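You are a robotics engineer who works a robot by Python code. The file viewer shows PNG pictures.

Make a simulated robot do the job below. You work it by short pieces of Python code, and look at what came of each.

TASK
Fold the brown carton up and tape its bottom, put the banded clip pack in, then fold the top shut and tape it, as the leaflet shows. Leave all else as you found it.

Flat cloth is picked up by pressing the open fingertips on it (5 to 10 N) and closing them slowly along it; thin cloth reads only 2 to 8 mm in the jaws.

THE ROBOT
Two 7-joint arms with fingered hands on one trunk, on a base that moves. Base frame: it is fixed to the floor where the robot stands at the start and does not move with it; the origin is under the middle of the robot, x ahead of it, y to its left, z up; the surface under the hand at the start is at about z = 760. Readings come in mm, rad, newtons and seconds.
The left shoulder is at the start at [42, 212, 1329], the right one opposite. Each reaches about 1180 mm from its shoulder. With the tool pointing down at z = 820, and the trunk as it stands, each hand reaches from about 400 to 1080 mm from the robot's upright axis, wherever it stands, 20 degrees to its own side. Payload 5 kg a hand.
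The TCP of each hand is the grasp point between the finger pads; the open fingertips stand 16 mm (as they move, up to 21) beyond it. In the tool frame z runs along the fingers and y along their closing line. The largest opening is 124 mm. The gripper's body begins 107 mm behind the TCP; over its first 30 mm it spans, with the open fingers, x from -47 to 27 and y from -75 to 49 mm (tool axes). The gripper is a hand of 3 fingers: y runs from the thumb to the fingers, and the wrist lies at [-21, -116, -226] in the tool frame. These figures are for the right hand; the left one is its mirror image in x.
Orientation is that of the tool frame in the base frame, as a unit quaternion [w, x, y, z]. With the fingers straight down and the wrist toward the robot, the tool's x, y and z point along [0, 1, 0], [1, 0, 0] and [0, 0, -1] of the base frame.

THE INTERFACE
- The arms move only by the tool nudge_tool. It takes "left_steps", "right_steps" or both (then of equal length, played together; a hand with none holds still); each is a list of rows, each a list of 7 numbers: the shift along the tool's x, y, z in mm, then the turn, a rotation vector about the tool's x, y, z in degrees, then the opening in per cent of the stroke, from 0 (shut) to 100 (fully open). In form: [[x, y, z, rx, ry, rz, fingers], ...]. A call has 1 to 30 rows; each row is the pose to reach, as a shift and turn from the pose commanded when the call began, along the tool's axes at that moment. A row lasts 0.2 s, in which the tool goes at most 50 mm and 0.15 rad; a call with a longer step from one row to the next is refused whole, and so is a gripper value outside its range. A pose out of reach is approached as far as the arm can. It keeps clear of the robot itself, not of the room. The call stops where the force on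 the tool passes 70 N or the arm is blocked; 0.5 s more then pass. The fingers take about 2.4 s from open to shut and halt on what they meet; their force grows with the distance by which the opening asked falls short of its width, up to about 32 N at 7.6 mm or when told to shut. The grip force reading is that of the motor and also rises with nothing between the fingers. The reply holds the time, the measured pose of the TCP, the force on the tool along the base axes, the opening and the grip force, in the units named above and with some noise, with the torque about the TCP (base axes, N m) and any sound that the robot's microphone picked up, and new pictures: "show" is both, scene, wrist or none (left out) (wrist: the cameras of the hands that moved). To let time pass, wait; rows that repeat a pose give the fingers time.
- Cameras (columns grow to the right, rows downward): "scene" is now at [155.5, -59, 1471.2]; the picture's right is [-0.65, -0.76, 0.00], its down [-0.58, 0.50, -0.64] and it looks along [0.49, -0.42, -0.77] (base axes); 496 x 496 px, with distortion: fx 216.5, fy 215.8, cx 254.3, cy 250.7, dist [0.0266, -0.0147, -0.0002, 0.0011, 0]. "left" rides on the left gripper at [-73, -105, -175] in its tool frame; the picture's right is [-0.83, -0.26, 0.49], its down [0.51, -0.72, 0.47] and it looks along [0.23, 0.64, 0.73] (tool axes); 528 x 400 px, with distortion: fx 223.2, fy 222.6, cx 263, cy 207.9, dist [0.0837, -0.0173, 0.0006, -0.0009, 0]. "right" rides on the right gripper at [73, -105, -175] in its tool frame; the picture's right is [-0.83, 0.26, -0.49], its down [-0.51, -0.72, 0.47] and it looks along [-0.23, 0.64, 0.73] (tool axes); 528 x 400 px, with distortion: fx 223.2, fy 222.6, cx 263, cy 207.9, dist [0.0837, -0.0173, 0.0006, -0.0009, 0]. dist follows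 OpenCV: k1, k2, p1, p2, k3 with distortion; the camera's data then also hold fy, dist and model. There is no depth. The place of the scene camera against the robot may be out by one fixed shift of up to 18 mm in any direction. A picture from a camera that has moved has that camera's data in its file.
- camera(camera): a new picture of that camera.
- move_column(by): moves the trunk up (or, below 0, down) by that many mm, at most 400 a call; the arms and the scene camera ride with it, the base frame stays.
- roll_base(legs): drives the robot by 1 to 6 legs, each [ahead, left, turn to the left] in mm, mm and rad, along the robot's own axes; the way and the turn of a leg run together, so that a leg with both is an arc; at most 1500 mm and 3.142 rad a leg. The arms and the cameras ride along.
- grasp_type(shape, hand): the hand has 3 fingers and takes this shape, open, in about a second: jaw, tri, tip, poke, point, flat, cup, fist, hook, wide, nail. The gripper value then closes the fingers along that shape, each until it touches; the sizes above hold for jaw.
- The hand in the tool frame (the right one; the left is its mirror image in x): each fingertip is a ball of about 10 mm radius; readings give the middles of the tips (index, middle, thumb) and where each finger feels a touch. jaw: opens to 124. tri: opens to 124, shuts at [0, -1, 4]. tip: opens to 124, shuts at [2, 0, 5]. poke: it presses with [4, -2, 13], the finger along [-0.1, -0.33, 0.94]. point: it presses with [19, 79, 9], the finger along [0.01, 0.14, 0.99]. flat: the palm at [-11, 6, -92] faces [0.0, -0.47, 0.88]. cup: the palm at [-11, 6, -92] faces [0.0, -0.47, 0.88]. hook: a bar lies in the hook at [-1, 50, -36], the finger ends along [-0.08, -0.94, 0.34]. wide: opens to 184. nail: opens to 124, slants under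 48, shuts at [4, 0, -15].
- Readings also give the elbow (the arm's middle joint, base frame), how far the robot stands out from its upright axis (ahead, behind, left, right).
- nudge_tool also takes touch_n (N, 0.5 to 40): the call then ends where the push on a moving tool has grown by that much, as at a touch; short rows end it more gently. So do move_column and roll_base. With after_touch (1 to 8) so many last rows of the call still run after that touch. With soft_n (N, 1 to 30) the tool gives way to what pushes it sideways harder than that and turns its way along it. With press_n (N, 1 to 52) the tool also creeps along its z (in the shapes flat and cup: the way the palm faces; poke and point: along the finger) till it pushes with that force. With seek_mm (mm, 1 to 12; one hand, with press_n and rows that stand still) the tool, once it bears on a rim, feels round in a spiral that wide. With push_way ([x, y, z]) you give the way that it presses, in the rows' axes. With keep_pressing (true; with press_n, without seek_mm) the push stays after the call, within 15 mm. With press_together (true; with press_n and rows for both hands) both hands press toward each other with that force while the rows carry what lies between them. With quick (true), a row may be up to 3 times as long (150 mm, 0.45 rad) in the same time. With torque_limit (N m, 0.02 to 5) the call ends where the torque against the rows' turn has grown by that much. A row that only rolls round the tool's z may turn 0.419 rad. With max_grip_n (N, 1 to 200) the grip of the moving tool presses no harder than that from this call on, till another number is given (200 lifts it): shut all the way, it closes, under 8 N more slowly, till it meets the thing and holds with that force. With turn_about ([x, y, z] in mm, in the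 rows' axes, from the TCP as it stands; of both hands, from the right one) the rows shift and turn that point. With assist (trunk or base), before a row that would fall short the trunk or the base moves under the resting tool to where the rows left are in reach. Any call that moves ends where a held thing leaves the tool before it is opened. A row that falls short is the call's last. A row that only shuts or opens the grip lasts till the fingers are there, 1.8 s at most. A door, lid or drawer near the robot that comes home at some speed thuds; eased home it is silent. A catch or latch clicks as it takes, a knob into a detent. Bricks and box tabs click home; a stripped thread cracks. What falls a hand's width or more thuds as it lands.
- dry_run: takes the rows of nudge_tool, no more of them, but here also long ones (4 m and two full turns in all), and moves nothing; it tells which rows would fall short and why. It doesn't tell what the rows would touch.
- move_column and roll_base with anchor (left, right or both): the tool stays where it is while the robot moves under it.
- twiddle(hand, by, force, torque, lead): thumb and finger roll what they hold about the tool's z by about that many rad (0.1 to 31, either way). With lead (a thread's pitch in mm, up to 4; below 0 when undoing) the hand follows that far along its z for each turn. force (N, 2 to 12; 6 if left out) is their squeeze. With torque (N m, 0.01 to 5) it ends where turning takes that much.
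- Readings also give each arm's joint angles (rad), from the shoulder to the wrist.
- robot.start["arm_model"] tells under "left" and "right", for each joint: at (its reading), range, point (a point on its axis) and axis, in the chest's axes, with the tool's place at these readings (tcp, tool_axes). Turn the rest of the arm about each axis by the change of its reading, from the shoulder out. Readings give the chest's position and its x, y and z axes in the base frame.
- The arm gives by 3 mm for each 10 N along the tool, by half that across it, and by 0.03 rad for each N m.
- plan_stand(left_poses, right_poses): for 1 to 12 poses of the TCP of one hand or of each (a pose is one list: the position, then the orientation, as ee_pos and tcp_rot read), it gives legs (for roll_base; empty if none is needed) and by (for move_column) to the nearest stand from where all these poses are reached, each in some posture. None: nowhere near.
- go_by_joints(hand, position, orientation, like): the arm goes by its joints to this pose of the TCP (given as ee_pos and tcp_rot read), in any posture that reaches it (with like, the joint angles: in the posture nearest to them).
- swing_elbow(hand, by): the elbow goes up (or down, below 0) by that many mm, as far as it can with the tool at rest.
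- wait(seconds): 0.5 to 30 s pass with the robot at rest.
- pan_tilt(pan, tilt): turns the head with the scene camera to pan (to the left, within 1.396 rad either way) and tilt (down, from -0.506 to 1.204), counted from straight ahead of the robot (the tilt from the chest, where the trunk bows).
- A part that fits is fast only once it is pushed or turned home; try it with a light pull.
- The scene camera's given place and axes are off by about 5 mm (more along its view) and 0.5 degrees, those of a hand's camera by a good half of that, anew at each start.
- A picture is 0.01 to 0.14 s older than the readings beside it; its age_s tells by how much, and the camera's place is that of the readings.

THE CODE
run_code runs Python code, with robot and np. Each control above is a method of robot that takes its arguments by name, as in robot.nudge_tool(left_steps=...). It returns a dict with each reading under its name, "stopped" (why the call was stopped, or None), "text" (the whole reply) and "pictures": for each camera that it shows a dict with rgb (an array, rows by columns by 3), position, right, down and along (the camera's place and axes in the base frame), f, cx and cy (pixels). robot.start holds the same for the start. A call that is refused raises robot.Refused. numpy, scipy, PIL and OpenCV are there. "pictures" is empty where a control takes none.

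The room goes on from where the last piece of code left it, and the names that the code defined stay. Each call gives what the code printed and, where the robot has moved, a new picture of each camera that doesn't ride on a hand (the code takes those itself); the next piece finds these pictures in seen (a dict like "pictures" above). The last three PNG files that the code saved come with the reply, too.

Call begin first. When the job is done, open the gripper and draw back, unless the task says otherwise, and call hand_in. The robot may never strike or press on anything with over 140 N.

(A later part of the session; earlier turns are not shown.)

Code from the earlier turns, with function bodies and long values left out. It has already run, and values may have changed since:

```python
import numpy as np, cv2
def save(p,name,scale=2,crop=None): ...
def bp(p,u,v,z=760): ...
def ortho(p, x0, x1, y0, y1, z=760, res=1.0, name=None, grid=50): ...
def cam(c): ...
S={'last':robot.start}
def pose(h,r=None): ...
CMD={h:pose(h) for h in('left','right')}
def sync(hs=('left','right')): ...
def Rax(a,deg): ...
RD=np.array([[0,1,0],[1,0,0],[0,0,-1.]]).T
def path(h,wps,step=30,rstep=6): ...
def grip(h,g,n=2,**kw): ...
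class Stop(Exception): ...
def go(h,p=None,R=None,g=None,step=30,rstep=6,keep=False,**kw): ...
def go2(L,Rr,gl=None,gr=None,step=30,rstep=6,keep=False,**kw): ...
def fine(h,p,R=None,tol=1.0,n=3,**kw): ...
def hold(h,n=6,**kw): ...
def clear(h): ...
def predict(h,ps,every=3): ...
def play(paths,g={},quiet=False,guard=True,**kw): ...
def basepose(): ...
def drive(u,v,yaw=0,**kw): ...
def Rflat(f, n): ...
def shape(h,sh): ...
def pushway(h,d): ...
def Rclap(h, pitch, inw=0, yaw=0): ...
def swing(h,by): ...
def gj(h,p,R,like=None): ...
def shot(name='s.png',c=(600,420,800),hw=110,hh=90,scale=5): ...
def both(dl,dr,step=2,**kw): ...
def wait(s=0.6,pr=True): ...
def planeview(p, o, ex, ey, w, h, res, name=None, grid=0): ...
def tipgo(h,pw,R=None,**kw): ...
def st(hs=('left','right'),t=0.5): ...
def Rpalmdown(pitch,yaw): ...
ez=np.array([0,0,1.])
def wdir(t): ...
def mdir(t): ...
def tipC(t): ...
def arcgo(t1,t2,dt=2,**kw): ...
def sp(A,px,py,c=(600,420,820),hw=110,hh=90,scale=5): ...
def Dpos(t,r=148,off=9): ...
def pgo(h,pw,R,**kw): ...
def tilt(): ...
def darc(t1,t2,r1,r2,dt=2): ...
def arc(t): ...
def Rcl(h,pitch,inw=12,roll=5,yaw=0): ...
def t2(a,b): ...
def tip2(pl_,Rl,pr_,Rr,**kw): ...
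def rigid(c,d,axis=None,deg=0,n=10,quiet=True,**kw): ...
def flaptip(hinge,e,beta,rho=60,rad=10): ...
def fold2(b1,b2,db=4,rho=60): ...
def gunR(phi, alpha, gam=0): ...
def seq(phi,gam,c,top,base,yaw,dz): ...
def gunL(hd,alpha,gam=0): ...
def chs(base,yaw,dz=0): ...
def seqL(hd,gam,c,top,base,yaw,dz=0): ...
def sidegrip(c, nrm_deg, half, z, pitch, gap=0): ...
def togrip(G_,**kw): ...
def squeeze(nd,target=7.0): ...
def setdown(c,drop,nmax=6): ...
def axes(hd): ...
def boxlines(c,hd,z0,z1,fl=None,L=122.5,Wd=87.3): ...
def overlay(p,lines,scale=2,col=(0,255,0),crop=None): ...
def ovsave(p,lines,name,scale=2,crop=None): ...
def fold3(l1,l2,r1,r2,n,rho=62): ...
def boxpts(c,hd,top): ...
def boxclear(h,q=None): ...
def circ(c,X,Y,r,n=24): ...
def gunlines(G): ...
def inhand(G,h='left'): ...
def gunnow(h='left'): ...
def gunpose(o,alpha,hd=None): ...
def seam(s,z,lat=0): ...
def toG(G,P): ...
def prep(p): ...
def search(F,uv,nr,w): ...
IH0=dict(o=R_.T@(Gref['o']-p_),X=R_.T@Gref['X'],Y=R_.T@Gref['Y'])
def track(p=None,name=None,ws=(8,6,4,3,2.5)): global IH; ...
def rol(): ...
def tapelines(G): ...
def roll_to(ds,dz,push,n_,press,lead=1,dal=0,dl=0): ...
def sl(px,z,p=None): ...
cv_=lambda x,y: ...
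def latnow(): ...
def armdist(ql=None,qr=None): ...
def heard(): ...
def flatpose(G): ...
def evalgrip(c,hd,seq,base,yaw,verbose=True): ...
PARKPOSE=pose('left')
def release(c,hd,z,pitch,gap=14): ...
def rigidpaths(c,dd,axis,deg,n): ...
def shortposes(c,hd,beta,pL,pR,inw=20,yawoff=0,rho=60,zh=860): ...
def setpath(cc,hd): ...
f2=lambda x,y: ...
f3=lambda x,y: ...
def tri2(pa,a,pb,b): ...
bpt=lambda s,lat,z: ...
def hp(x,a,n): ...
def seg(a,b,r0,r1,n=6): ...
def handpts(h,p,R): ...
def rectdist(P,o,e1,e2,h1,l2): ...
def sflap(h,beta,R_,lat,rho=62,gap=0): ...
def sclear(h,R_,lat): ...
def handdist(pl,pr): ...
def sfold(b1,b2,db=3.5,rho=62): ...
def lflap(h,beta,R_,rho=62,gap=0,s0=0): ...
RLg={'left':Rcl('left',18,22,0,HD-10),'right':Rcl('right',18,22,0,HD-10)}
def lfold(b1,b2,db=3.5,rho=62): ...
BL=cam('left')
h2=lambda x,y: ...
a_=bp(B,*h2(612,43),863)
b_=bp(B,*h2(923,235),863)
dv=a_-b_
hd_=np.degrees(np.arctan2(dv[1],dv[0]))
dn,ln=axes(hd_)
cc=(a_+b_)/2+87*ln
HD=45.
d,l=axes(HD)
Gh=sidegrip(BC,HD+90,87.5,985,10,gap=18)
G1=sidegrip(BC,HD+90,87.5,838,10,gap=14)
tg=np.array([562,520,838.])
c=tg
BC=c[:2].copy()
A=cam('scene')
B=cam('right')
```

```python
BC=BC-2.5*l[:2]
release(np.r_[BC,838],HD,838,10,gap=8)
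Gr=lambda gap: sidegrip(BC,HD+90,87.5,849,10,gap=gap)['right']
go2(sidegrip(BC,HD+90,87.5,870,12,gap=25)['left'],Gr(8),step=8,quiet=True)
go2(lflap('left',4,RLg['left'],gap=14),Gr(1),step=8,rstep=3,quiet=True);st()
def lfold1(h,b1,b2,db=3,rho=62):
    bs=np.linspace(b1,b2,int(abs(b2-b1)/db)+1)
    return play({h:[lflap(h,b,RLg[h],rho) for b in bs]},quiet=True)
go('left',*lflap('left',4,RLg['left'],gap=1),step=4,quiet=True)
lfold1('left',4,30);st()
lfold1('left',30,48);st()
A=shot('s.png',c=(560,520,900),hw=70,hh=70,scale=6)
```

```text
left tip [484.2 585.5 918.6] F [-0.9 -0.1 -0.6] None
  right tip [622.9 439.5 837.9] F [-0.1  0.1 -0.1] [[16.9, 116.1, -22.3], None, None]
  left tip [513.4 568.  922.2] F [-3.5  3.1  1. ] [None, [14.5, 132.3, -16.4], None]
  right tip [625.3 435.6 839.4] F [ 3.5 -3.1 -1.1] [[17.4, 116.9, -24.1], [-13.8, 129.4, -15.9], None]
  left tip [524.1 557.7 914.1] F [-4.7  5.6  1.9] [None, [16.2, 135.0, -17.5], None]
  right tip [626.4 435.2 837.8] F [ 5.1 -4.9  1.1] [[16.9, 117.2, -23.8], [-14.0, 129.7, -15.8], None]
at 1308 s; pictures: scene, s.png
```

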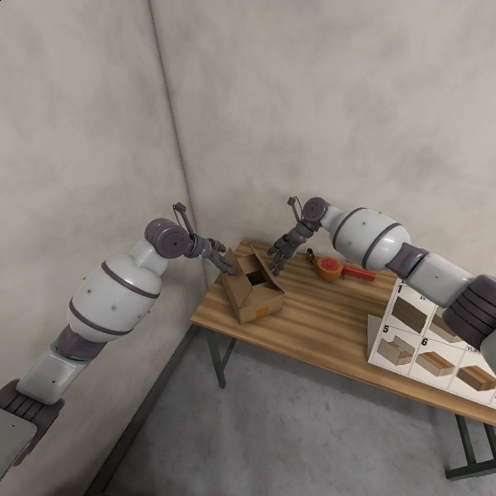

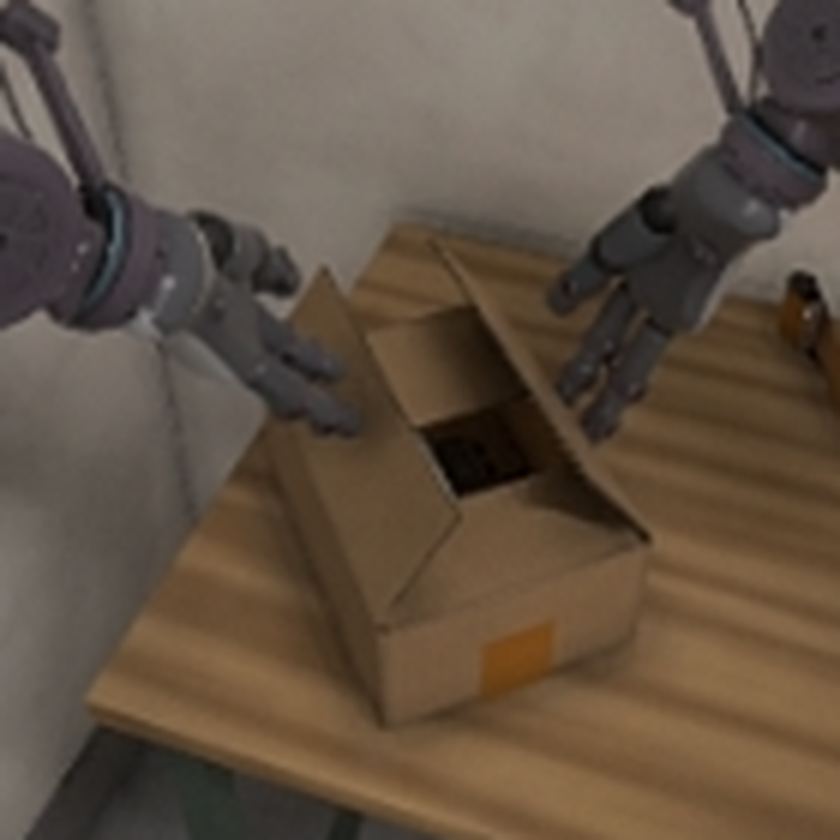

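```python
def lfold2(h,b1,b2,r1,r2,n):
    return play({h:[lflap(h,b,RLg[h],r) for b,r in zip(np.linspace(b1,b2,n+1)[1:],np.linspace(r1,r2,n+1)[1:])]},quiet=True)
lfold2('left',48,66,62,56,8);st()
A=shot('s0.png',c=(560,520,900),hw=70,hh=70,scale=6)
lfold2('left',66,88,56,56,9);st()
A=shot('s.png',c=(560,520,900),hw=70,hh=70,scale=6)
B=cam('right');ovsave(B,boxlines(BC,HD,760,864,(90,35)),'r.png',2)
```

```text
left tip [530.2 550.9 900.9] F [-5.4  2.6  6. ] [None, [19.7, 143.4, -22.4], None]
  right tip [621.  437.4 839.5] F [ 5.  -4.6 -1.7] [[16.7, 114.4, -21.4], [-14.3, 125.7, -13.6], None]
  left tip [542.1 540.9 882.6] F [-2.2  2.7  4.1] [None, [20.1, 141.2, -21.6], None]
  right tip [622.6 436.7 838.8] F [ 1.2 -3.3  0.3] [[17.9, 116.8, -23.2], [-13.5, 128.7, -14.8], None]
at 1314 s; pictures: scene, s0.png, s.png, r.png
```

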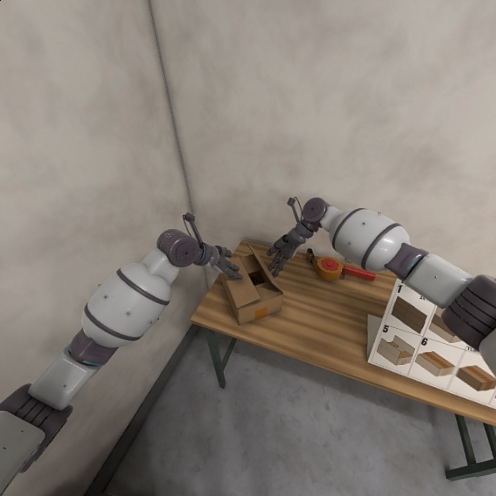

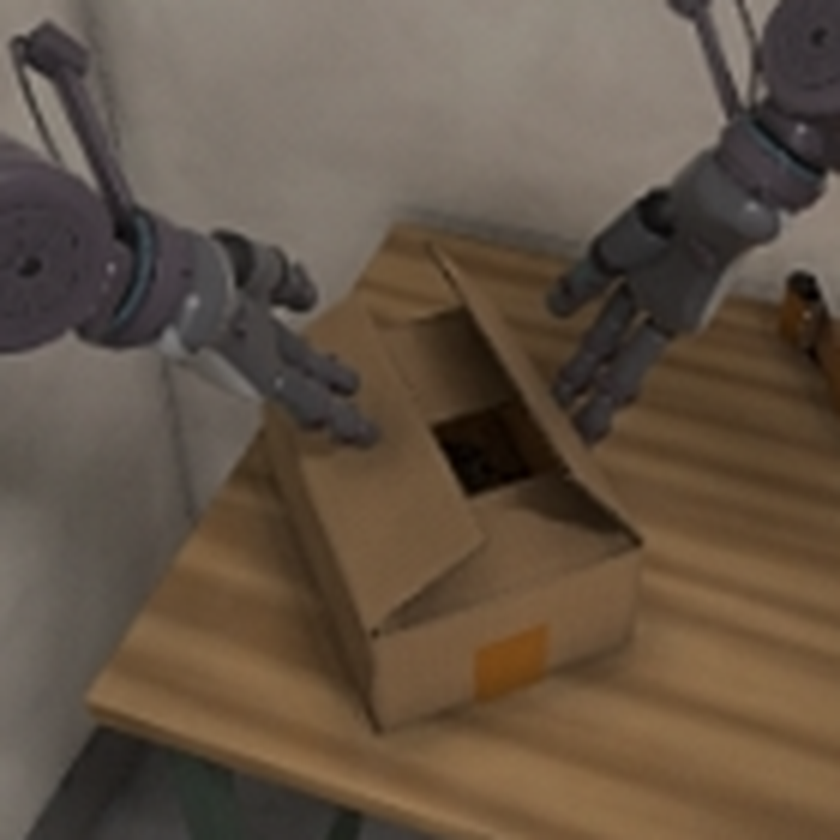

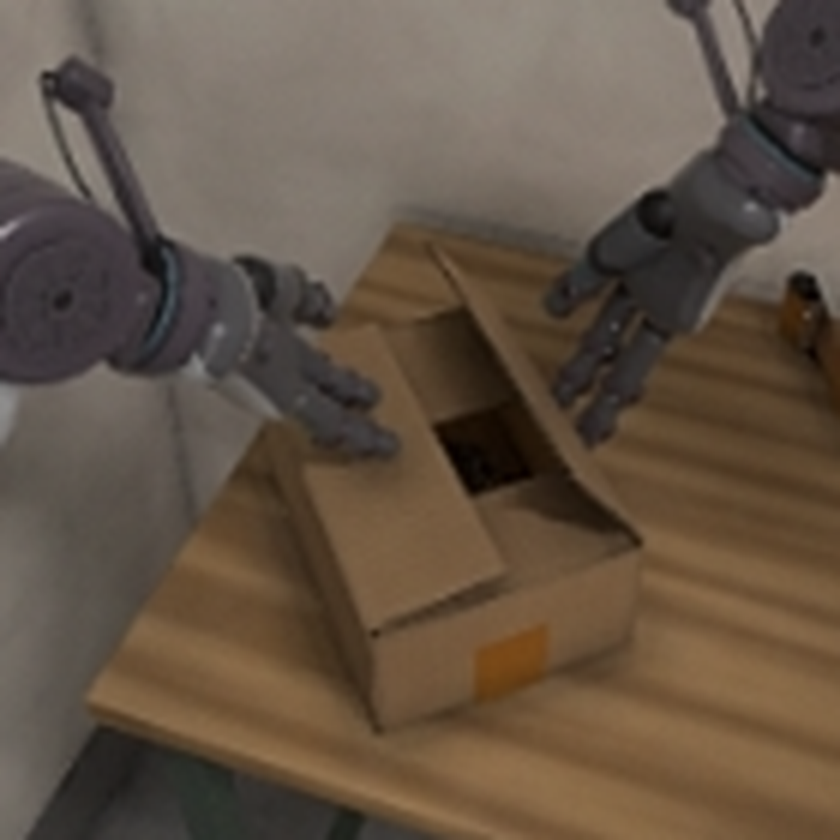

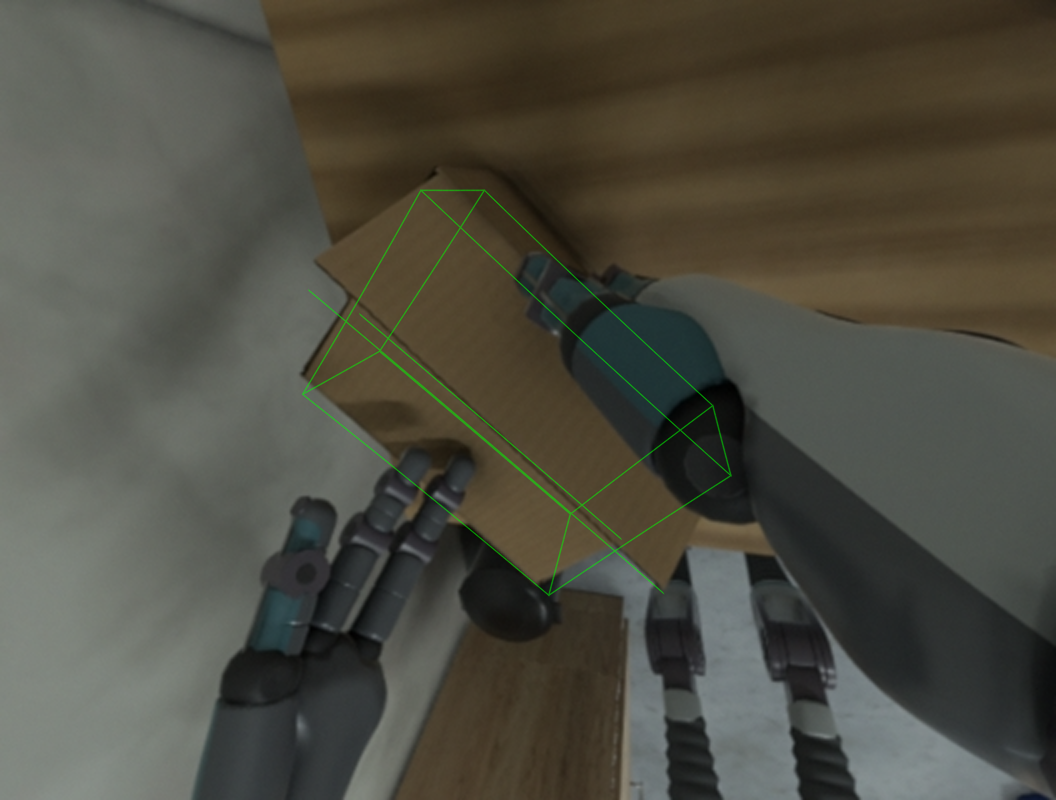

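```python
a_=bp(B,*h2(438,169),863);b_=bp(B,*h2(301,374),863);e1=bp(B,*h2(314,260),863+84*np.cos(np.radians(33)));e2=bp(B,*h2(668,590),863+84*np.cos(np.radians(33)))
hd_=np.degrees(np.arctan2(*(e1-e2)[1::-1]));dn,ln=axes(hd_);cc=(a_+b_)/2-121*dn;print(a_,b_,np.linalg.norm(a_-b_),hd_,np.degrees(np.arctan2(*(b_-a_)[1::-1]))-90,cc,np.linalg.norm(e1-e2))
BC=cc[:2].copy();HD=float(hd_);d,l=axes(HD)
sync()
hold('left',10,press_n=12,push_way=pushway('left',-ez),keep_pressing=True,quiet=True);st()
sync(['right'])
try: go('right',CMD['right'][0]-14*l,step=4,quiet=True)
except Stop as e: print(e)
play({'right':path('right',[(CMD['right'][0]+[0,0,50]-6*l,None),lflap('right',30,RLg['right'],rho=58,gap=14)],10,3)},quiet=True);st()
A=shot('s0.png',c=(560,520,900),hw=70,hh=70,scale=6)
B=cam('right');ovsave(B,boxlines(BC,HD,760,864,(90,33)),'r.png',2)
```

```text
[720.519 531.007 863.   ] [603.473 662.468 863.   ] 176.01741597359907 42.312347857274595 41.680098670851834 [572.518 515.284 863.   ] 238.8831711116827
  left tip [539.7 540.7 877. ] F [-2.5  1.9  8.3] [None, [20.8, 139.2, -21.2], None]
  right tip [622.6 436.5 838.5] F [ 3.3 -2.4 -0.4] [[17.7, 117.1, -22.9], None, None]
  left tip [542.  541.5 875.9] F [-0.5  0.2 11.9] [None, [21.4, 142.3, -21.6], None]
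  right tip [624.2 458.1 923.2] F [ 0.1 -0.4 -0.3] None
at 1322 s; pictures: scene, s0.png, r.png
```

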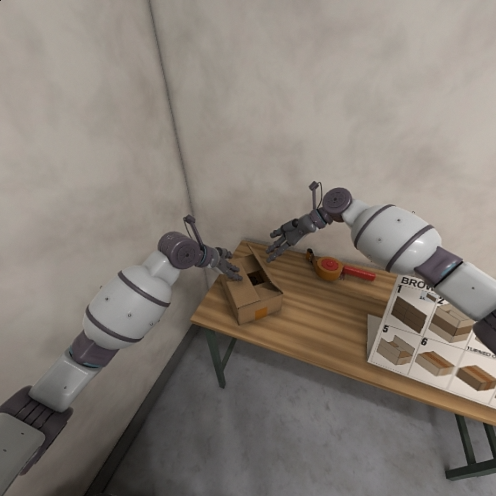

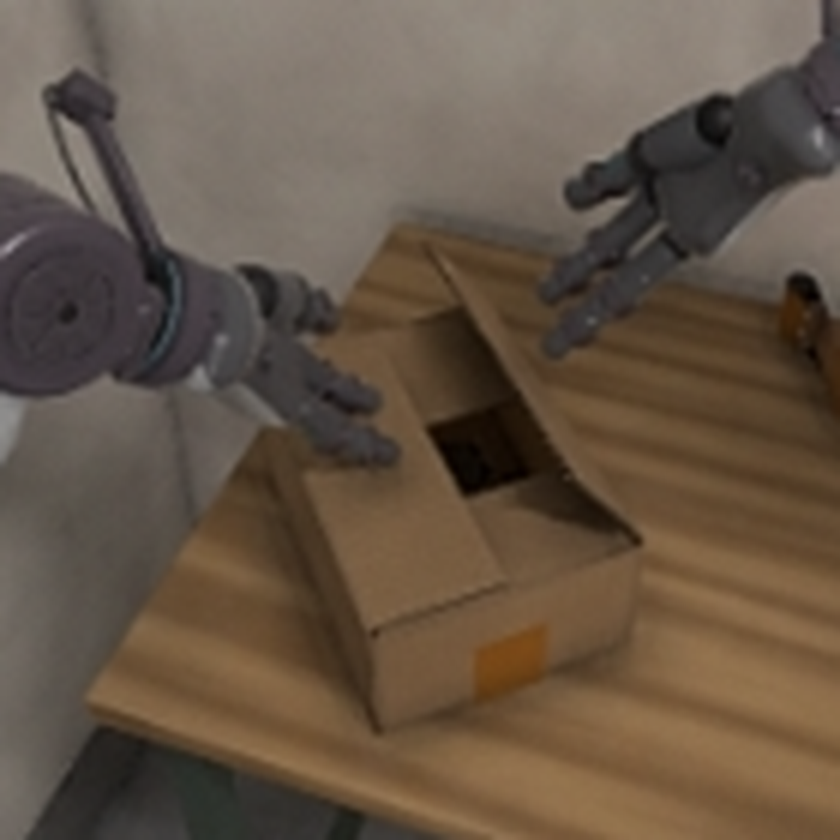

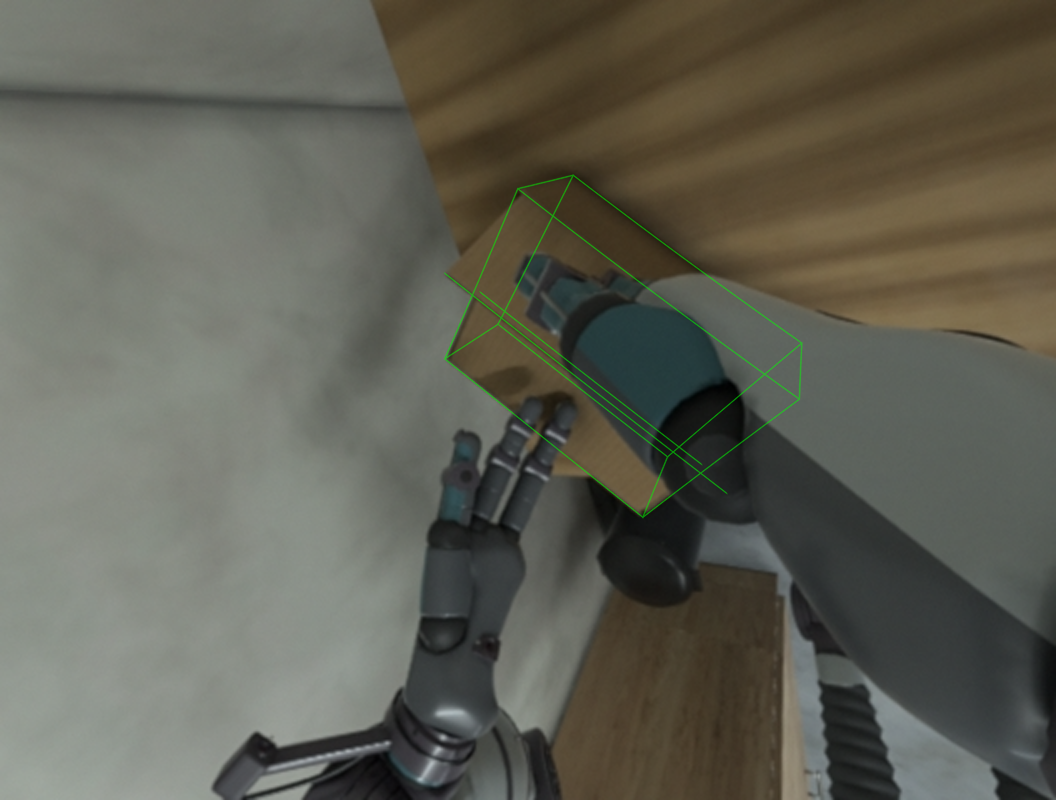

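```python
go('right',*lflap('right',33,RLg['right'],rho=62,gap=1),step=4,quiet=True)
lfold2('right',33,62,62,57,11);st()
lfold2('right',62,89,57,56,11);st()
sync(['right'])
hold('right',10,press_n=10,push_way=pushway('right',-ez),keep_pressing=True,quiet=True);st()
wait(15,False);st()
A=shot('s.png',c=(560,520,900),hw=70,hh=70,scale=6)
B=cam('right');ovsave(B,boxlines(BC,HD,760,864,(90,90)),'r.png',2)
```

```text
left tip [540.4 543.2 876.8] F [ 0.1 -1.3 11.2] [None, [21.6, 143.1, -22.5], None]
  right tip [602.  482.9 901.1] F [ 1.7 -1.8  4.9] [None, [-21.5, 142.7, -22.2], None]
  left tip [543.  539.6 876.1] F [ 0.7  1.3 12.2] [None, [21.0, 142.2, -23.1], None]
  right tip [597.5 489.6 880.2] F [ 1.5 -1.9  6.2] [None, [-21.0, 143.2, -22.1], None]
  left tip [541.  541.8 876.4] F [-0.7  0.8 11.7] [None, [20.8, 142.3, -22.1], None]
  right tip [594.2 493.  874.7] F [ 1.8 -1.4  7.4] [None, [-20.9, 138.6, -22.2], None]
  left tip [541.3 540.4 875.9] F [ 0.3  0.6 13. ] [None, [20.8, 141.1, -23.2], None]
  right tip [594.  490.1 876.8] F [-0.8 -0.8 10.8] [None, [-20.8, 141.2, -22.8], None]
at 1348 s; pictures: scene, s.png, r.png
```

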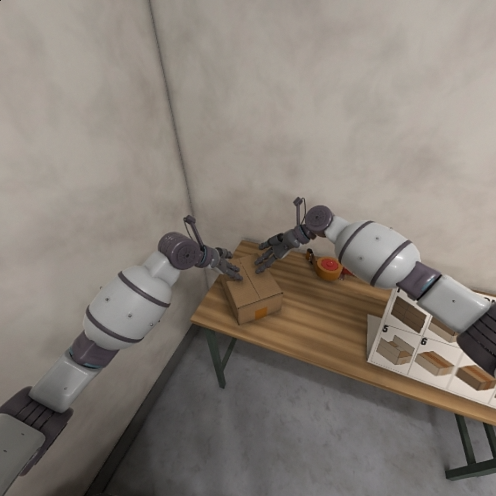

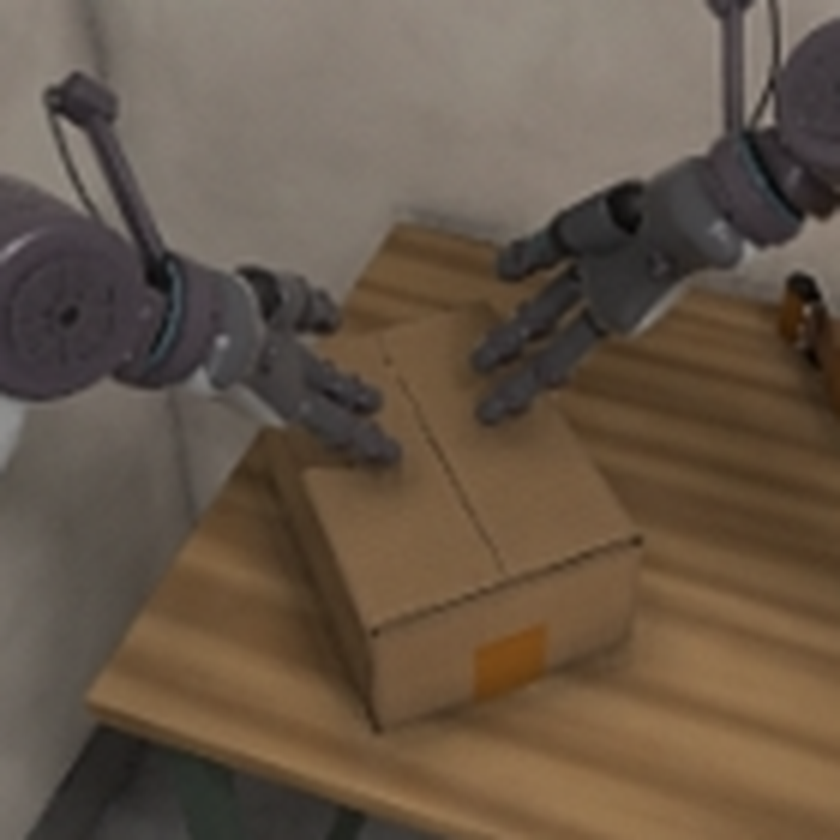

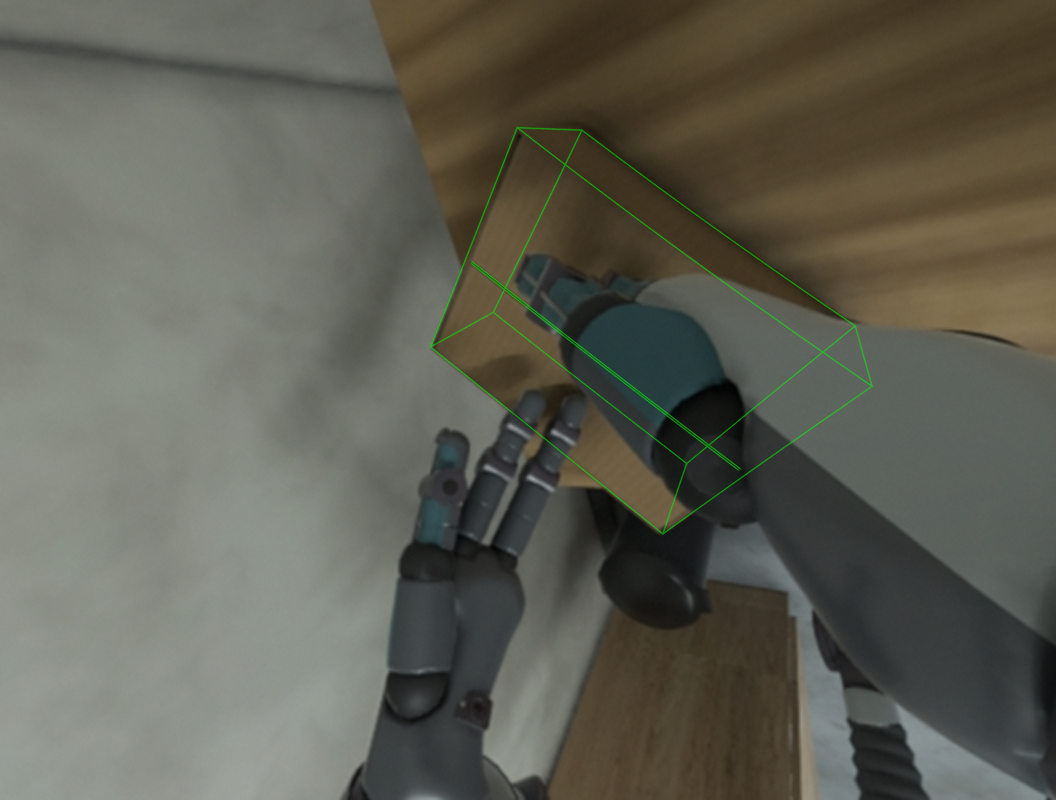

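```python
TOP=863.5;sync()
try: both([0,0,22],[0,0,22],step=4,quiet=True)
except Stop as e: print(e)
sync();both(25*l+[0,0,40],-25*l+[0,0,40],step=10,quiet=True)
A=shot('s.png',c=(560,520,900),hw=70,hh=70,scale=6)
both(20*l-40*d+[0,0,80],-60*l-40*d+[0,0,110],step=20,quiet=True)
shape('left','jaw');shape('right','jaw');sync()
ps=path('right',[([520,60,1200],Rax('z',55)@RD)],25,5);print(predict('right',ps));play({'right':ps},quiet=True)
ps=path('left',[([600,400,1060],Rax('z',-28)@RD)],25,5);print(len(ps),predict('left',ps))
for k in range(0,len(ps),6):
    play({'left':ps[k:k+6]},quiet=True);c_=clear('left');print(c_,armdist(),np.round(S['last']['left_joint angles'],2))
    if c_['lwall']<70: break
```

```text
({'leaf': 180, 'lwall': 642, 'wall': 226, 'table': 384}, np.float64(0.007876222827209416), array([ 1.483,  1.266, -0.889,  2.013,  1.636, -1.25 , -0.063]))
30 ({'leaf': 344, 'lwall': 96, 'wall': 293, 'table': 360}, np.float64(0.00685564942114882), array([ 1.366,  0.516, -0.957,  1.732,  0.962, -1.333,  0.309]))
{'leaf': 514, 'wall': 431, 'lwall': 94, 'table': 360, 'elbow': array([  27.,  806., 1026.])} 293 [ 0.86  0.69 -0.37  2.07  1.14 -1.38  2.11]
{'leaf': 482, 'wall': 379, 'lwall': 97, 'table': 370, 'elbow': array([  78.,  803., 1056.])} 293 [ 1.02  0.67 -0.52  1.95  1.14 -1.39  1.61]
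{'leaf': 445, 'wall': 337, 'lwall': 110, 'table': 371, 'elbow': array([ 124.,  790., 1084.])} 293 [ 1.15  0.62 -0.67  1.85  1.1  -1.39  1.15]
{'leaf': 395, 'wall': 307, 'lwall': 130, 'table': 368, 'elbow': array([ 167.,  770., 1111.])} 293 [ 1.27  0.56 -0.81  1.78  1.03 -1.38  0.72]
{'leaf': 344, 'wall': 292, 'lwall': 147, 'table': 372, 'elbow': array([ 198.,  753., 1138.])} 293 [ 1.37  0.52 -0.96  1.73  0.96 -1.33  0.31]
at 1373 s; pictures: scene, s.png
```

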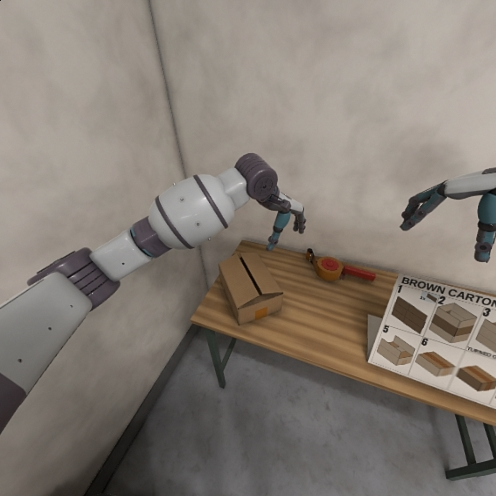

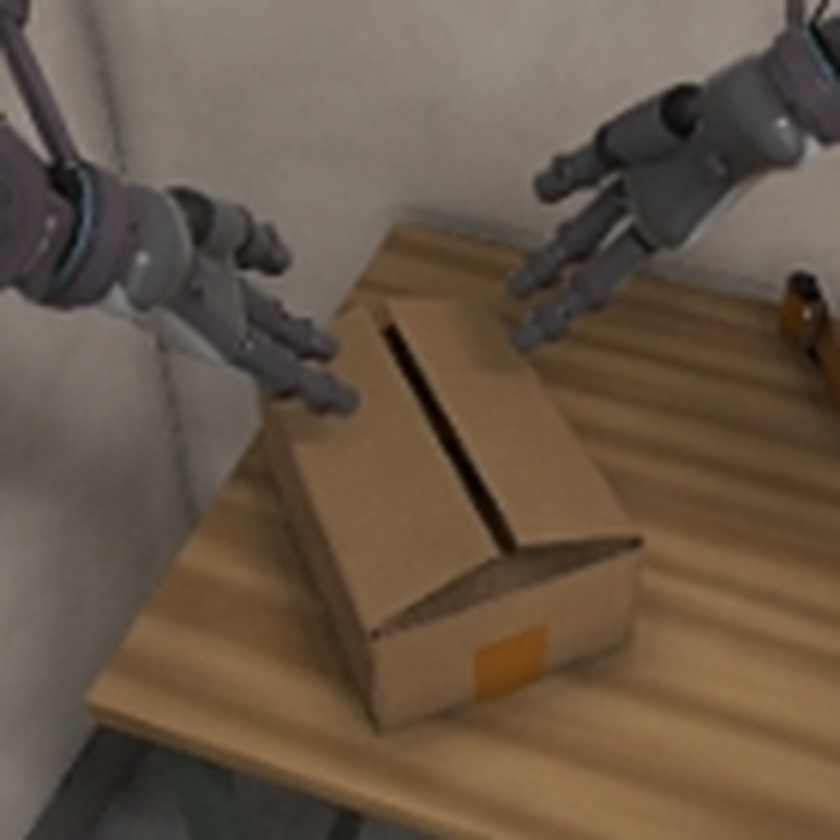

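```python
GABLE=True
drive(-65,150,10);print(clear('left'),clear('right'))
Rg=Rax('z',np.degrees(np.arctan2(PARKPOSE[1][1,1],PARKPOSE[1][0,1])))@RD
go('left',[770,320,900],Rg,quiet=True);print(clear('left'),boxclear('left'))
B=cam('left');save(B,'l.png',2)
_=ortho(B,700,920,-10,380,z=813,res=0.35,name='o.png',grid=20)
print(Rg)
```

```text
base [-60. 155.] 10.4 None ['stops so far: 6, the hardest at 83 N']
{'leaf': 260, 'wall': 211, 'lwall': 250, 'table': 348, 'elbow': array([ 280.,  650., 1138.])} {'leaf': 249, 'wall': 283, 'lwall': 945, 'table': 503, 'elbow': array([ 264., -454., 1283.])}
{'leaf': 235, 'wall': 123, 'lwall': 301, 'table': 214, 'elbow': array([ 289.,  599., 1091.])} 141
[[ 0.495  0.869  0.   ]
 [ 0.869 -0.495  0.   ]
 [ 0.     0.    -1.   ]]
at 1380 s; pictures: scene, l.png, o.png
```

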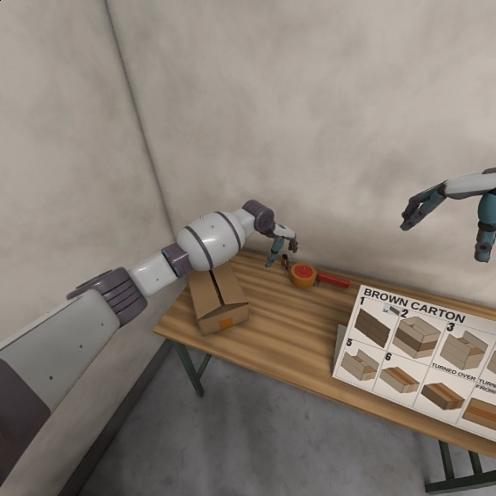

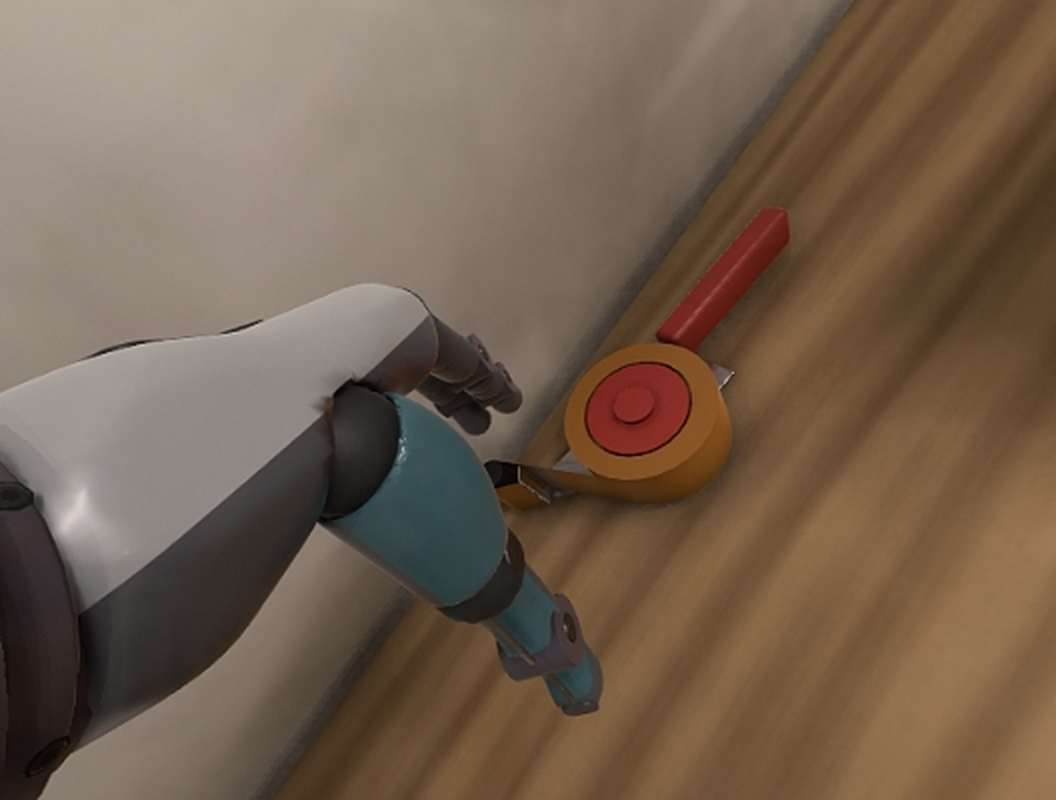

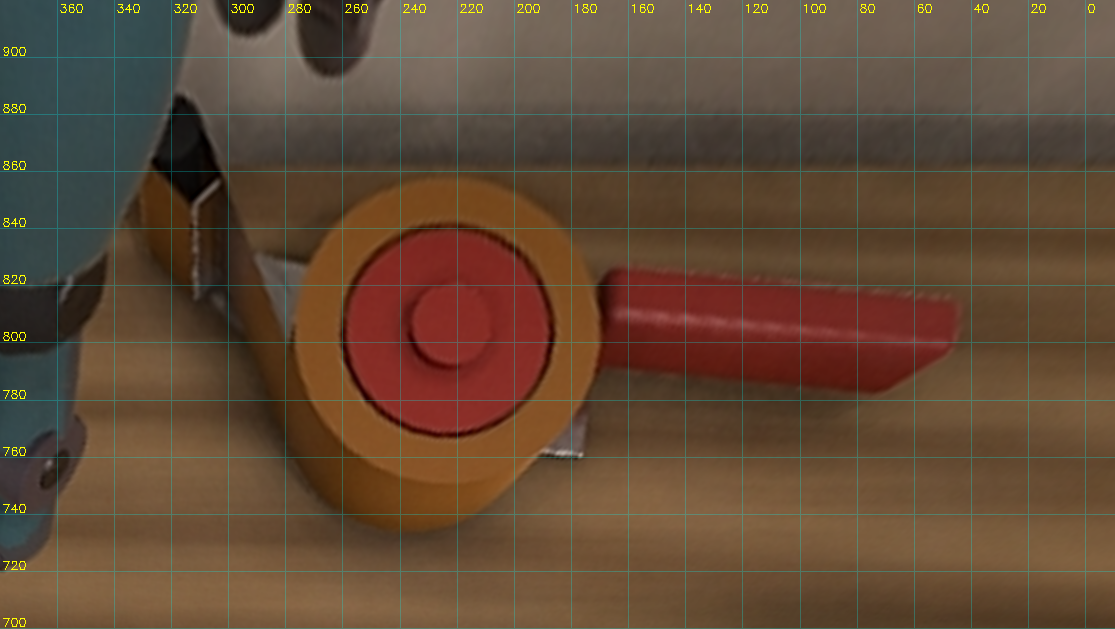

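```python
hub=np.array([804.3,223.0,0]);Rg=Rax('z',-1.0)@Rg
tp=hub+Rg@[-2,0,0]
go('left',tp+[0,0,860],Rg,g=100,quiet=True)
fine('left',tp+[0,0,838],Rg)
go('left',tp+[0,0,795],Rg,step=6,touch_n=4)
fine('left',tp+[0,0,795],Rg)
play({'left':[CMD['left']]*8},{'left':list(np.linspace(97,70,8))},quiet=True);grip('left',0,n=3,max_grip_n=200)
sync(['left']);p0,R0=CMD['left']
go('left',p0+[0,0,25],step=5);wait(1.5,False)
IH=dict(IH0);track(ws=(10,8,6,4,3,2.5));track(name='l.png');st(['left'])
```

```text
L p [803.8 222.1 836.8] y [ 0.86 -0.51 -0.  ] z [-0.  0. -1.] F [-0.9  0.3 -0.2] T [0.01 0.02 0.01] w 117.8 g 0.0 q [ 1.28  0.2  -1.07  1.1   0.88 -0.95  0.02]
L p [803.1 221.5 795.8] y [ 0.86 -0.51 -0.01] z [-0.  0. -1.] F [-1.  -0.1  1.2] T [0.01 0.03 0.01] w 118.6 g 0.2 q [ 1.25  0.17 -1.07  1.03  0.87 -0.89 -0.02]
  >> left_touch: [-, -, [-2.5, -52.3, -18.0]]
L p [803.1 221.5 795.8] y [ 0.86 -0.51 -0.01] z [-0.  0. -1.] F [-1.  -0.1  1.2] T [0.01 0.03 0.01] w 118.6 g 0.2 q [ 1.25  0.17 -1.07  1.03  0.87 -0.89 -0.02]
  >> left_touch: [-, -, [-2.5, -52.3, -18.0]]
L p [804.7 219.8 797.5] y [ 0.86 -0.51  0.  ] z [ 0.  0. -1.] F [-0.1 -0.4  3.9] T [-0.06 -0.03  0.09] w 111.7 g 31.5 q [ 1.25  0.18 -1.07  1.03  0.87 -0.88 -0.01]
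  >> left_touch: [[-9.7, 54.4, -17.3], [13.0, 55.0, 5.7], [-1.2, -51.4, -16.7]]
L p [803.1 223.  821.6] y [ 0.86 -0.51  0.  ] z [ 0.  0. -1.] F [ 0.  -0.7 -3.6] T [ 0.03  0.02 -0.04] w 113.7 g 32.6 q [ 1.27  0.19 -1.07  1.08  0.87 -0.92  0.01]
  >> left_touch: [[-9.7, 53.7, -15.8], [13.4, 54.9, 5.6], [-1.3, -51.6, -16.7]]
in hand: roller shift [ 3.4 -2.5  2. ] hub shift [ 3.6 -2.9  2.5] turn deg [ 1.5  0.6 -0.2] med res 0.21
in hand: roller shift [ 3.4 -2.5  2. ] hub shift [ 3.6 -2.9  2.6] turn deg [ 1.6  0.6 -0.2] med res 0.2
  left tip [864.6 204.5 815.3] F [-0.9 -0.3 -4. ] [[-9.7, 52.9, -16.3], [13.3, 55.1, 6.9], [-0.7, -51.9, -13.3]]
at 1396 s; pictures: scene, l.png
```

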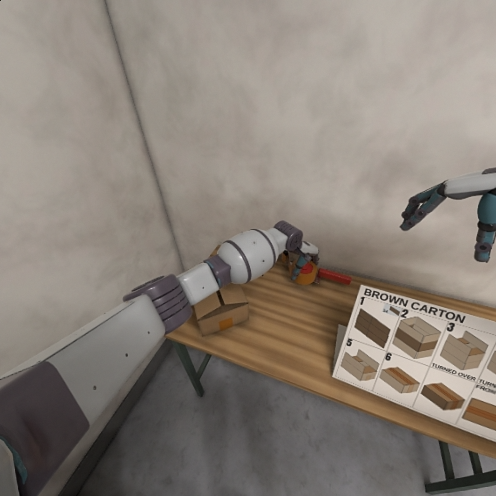

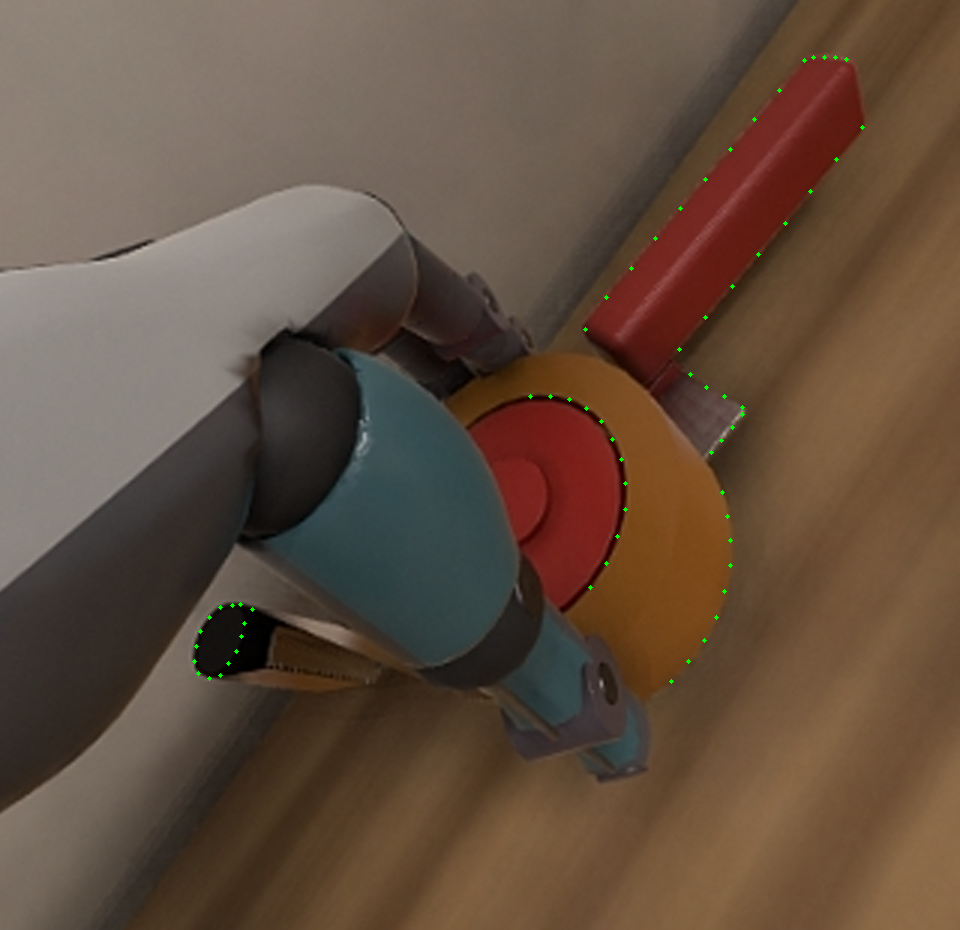

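```python
for i in range(3):
    r=wait(3,False);print(r['left_width'],r['left_grip_force'],r['left_touch'],r['left_fingertips']);track()
```

```text
113.2 32.1 [[-9.3, 53.2, -15.9], [12.7, 54.1, 7.0], [-1.2, -52.8, -13.4]] [[-9.0, 63.4, 5.7], [15.7, 60.7, 5.2], [0.2, -62.5, 5.1]]
in hand: roller shift [ 2.9 -1.7  1.7] hub shift [ 3.3 -2.4  2.9] turn deg [ 1.8  0.4 -0.4] med res 0.21
114.2 32.0 [[-9.2, 52.8, -16.4], [12.9, 54.0, 6.4], [-1.4, -53.4, -13.3]] [[-9.0, 63.4, 5.7], [15.3, 60.5, 6.9], [0.3, -63.0, 4.8]]
in hand: roller shift [ 3.2 -2.1  3.3] hub shift [ 3.3 -2.3  3. ] turn deg [ 1.3  0.9 -0.1] med res 0.19
114.1 32.3 [[-10.1, 52.6, -16.0], [12.3, 53.5, 7.2], [-1.0, -53.3, -12.9]] [[-9.0, 63.4, 5.7], [15.3, 60.5, 6.9], [0.3, -63.0, 4.8]]
in hand: roller shift [ 3.2 -2.1  3.3] hub shift [ 3.3 -2.3  2.9] turn deg [ 1.2  1.  -0.1] med res 0.2
at 1405 s; pictures: scene
```

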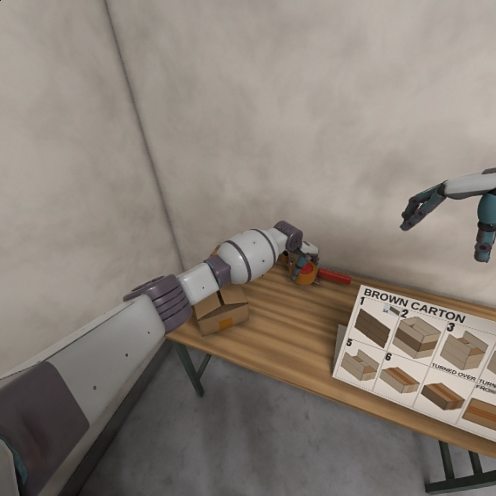

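```python
sync(['left']);p0,R0=CMD['left']
play({'left':path('left',[(p0+[-10,10,120],R0),([720,360,1060],R0)],20,5)},quiet=True);print(clear('left'));track()
if clear('left')['lwall']<230: swing('left',-120)
b,hd_=basepose();e=clear('left')['elbow'][:2]-b;a=np.radians(17)-hd_
print('elbow after drive',np.array([-170,205])+np.array([[np.cos(a),-np.sin(a)],[np.sin(a),np.cos(a)]])@e)
```

```text
{'leaf': 323, 'wall': 172, 'lwall': 236, 'table': 356, 'elbow': array([ 276.,  664., 1148.])}
in hand: roller shift [ 3.4 -2.1  3.6] hub shift [ 3.5 -2.2  3.2] turn deg [ 1.3  1.  -0.1] med res 0.25
elbow after drive [104.975 748.864]
at 1409 s; pictures: scene
```

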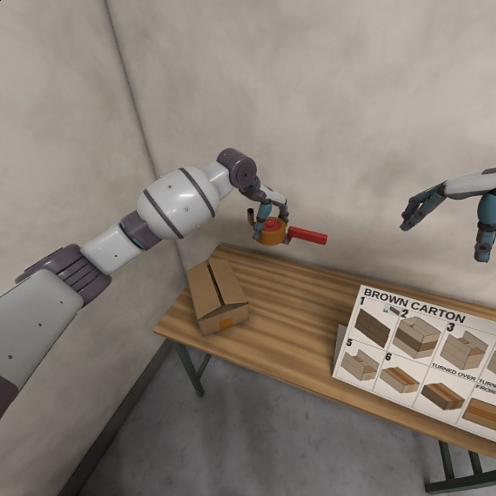

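```python
drive(-170,205,17);print(clear('left'),clear('right'),pose('left')[0])
d,l=axes(HD);sync()
ps=path('left',[gunpose(seam(-40,150),50)],15,4);print(len(ps),predict('left',ps))
def gunlow(ps): return min(min((p_+R_@(IH['o']+x*IH['X']+y*IH['Y']+z*np.cross(IH['X'],IH['Y'])))[2] for x,y,z in((0,0,25),(0,0,-25),(291,27,17),(103,115,25),(103,8,25)))-12 for p_,R_ in ps)
print(gunlow(ps))
for k in range(0,len(ps),7):
    play({'left':ps[k:k+7]},quiet=True);c_=clear('left');print(c_,np.round(S['last']['left_joint angles'],2))
    if c_['lwall']<70: break
track();rol();print(S['last']['left_width'],S['last']['left_touch'])
A=cam('scene');ovsave(A,boxlines(BC,HD,760,TOP,(69,69)),'s.png',4,crop=(130,130,380,380))
```

```text
base [-168.  207.] 17.1 None ['left_touch: [[-9.2, 53.2, -14.9], [12.6, 53.3, 8.0], [-1.1, -52.5, -12.7]]', 'stops so far: 6, the hardest at 83 N']
{'leaf': 435, 'wall': 310, 'lwall': 151, 'table': 374, 'elbow': array([ 108.,  749., 1148.])} {'leaf': 263, 'wall': 371, 'lwall': 860, 'table': 517, 'elbow': array([ 220., -363., 1284.])} [ 584.837  496.251 1058.1  ]
29 ({'leaf': 453, 'lwall': 136, 'wall': 316, 'table': 325}, np.float64(0.010075003147243399), array([ 0.632,  0.319, -0.184,  1.973,  0.681, -0.81 ,  1.596]))
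971.6039004681945
{'leaf': 478, 'wall': 329, 'lwall': 138, 'table': 376, 'elbow': array([  62.,  762., 1107.])} [ 1.23  0.61 -0.75  1.65  1.15 -1.13  0.39]
{'leaf': 508, 'wall': 358, 'lwall': 138, 'table': 359, 'elbow': array([  10.,  762., 1059.])} [ 1.05  0.64 -0.59  1.74  1.16 -0.96  0.74]
{'leaf': 518, 'wall': 389, 'lwall': 167, 'table': 346, 'elbow': array([ -36.,  733., 1001.])} [ 0.85  0.59 -0.43  1.84  1.01 -0.81  1.15]
{'leaf': 511, 'wall': 422, 'lwall': 253, 'table': 328, 'elbow': array([-64., 647., 925.])} [ 0.66  0.4  -0.24  1.96  0.72 -0.77  1.6 ]
{'leaf': 510, 'wall': 425, 'lwall': 271, 'table': 325, 'elbow': array([-65., 629., 916.])} [ 0.64  0.36 -0.22  1.97  0.68 -0.78  1.65]
in hand: roller shift [ 2.6 -3.7  0.4] hub shift [ 2.1 -3.1  4. ] turn deg [ 2.1 -0.7  0.4] med res 0.25
roller s -40.0 z 148.5 lat 3.8 alpha 50.2 | FL d -0.3 l 0.3 z -0.4 | FR d 0.6 l -0.6 z 0.0 []
115.1 [[-9.5, 52.9, -15.2], [14.2, 53.5, 8.5], [-0.3, -52.0, -12.0]]
at 1419 s; pictures: scene, s.png
```

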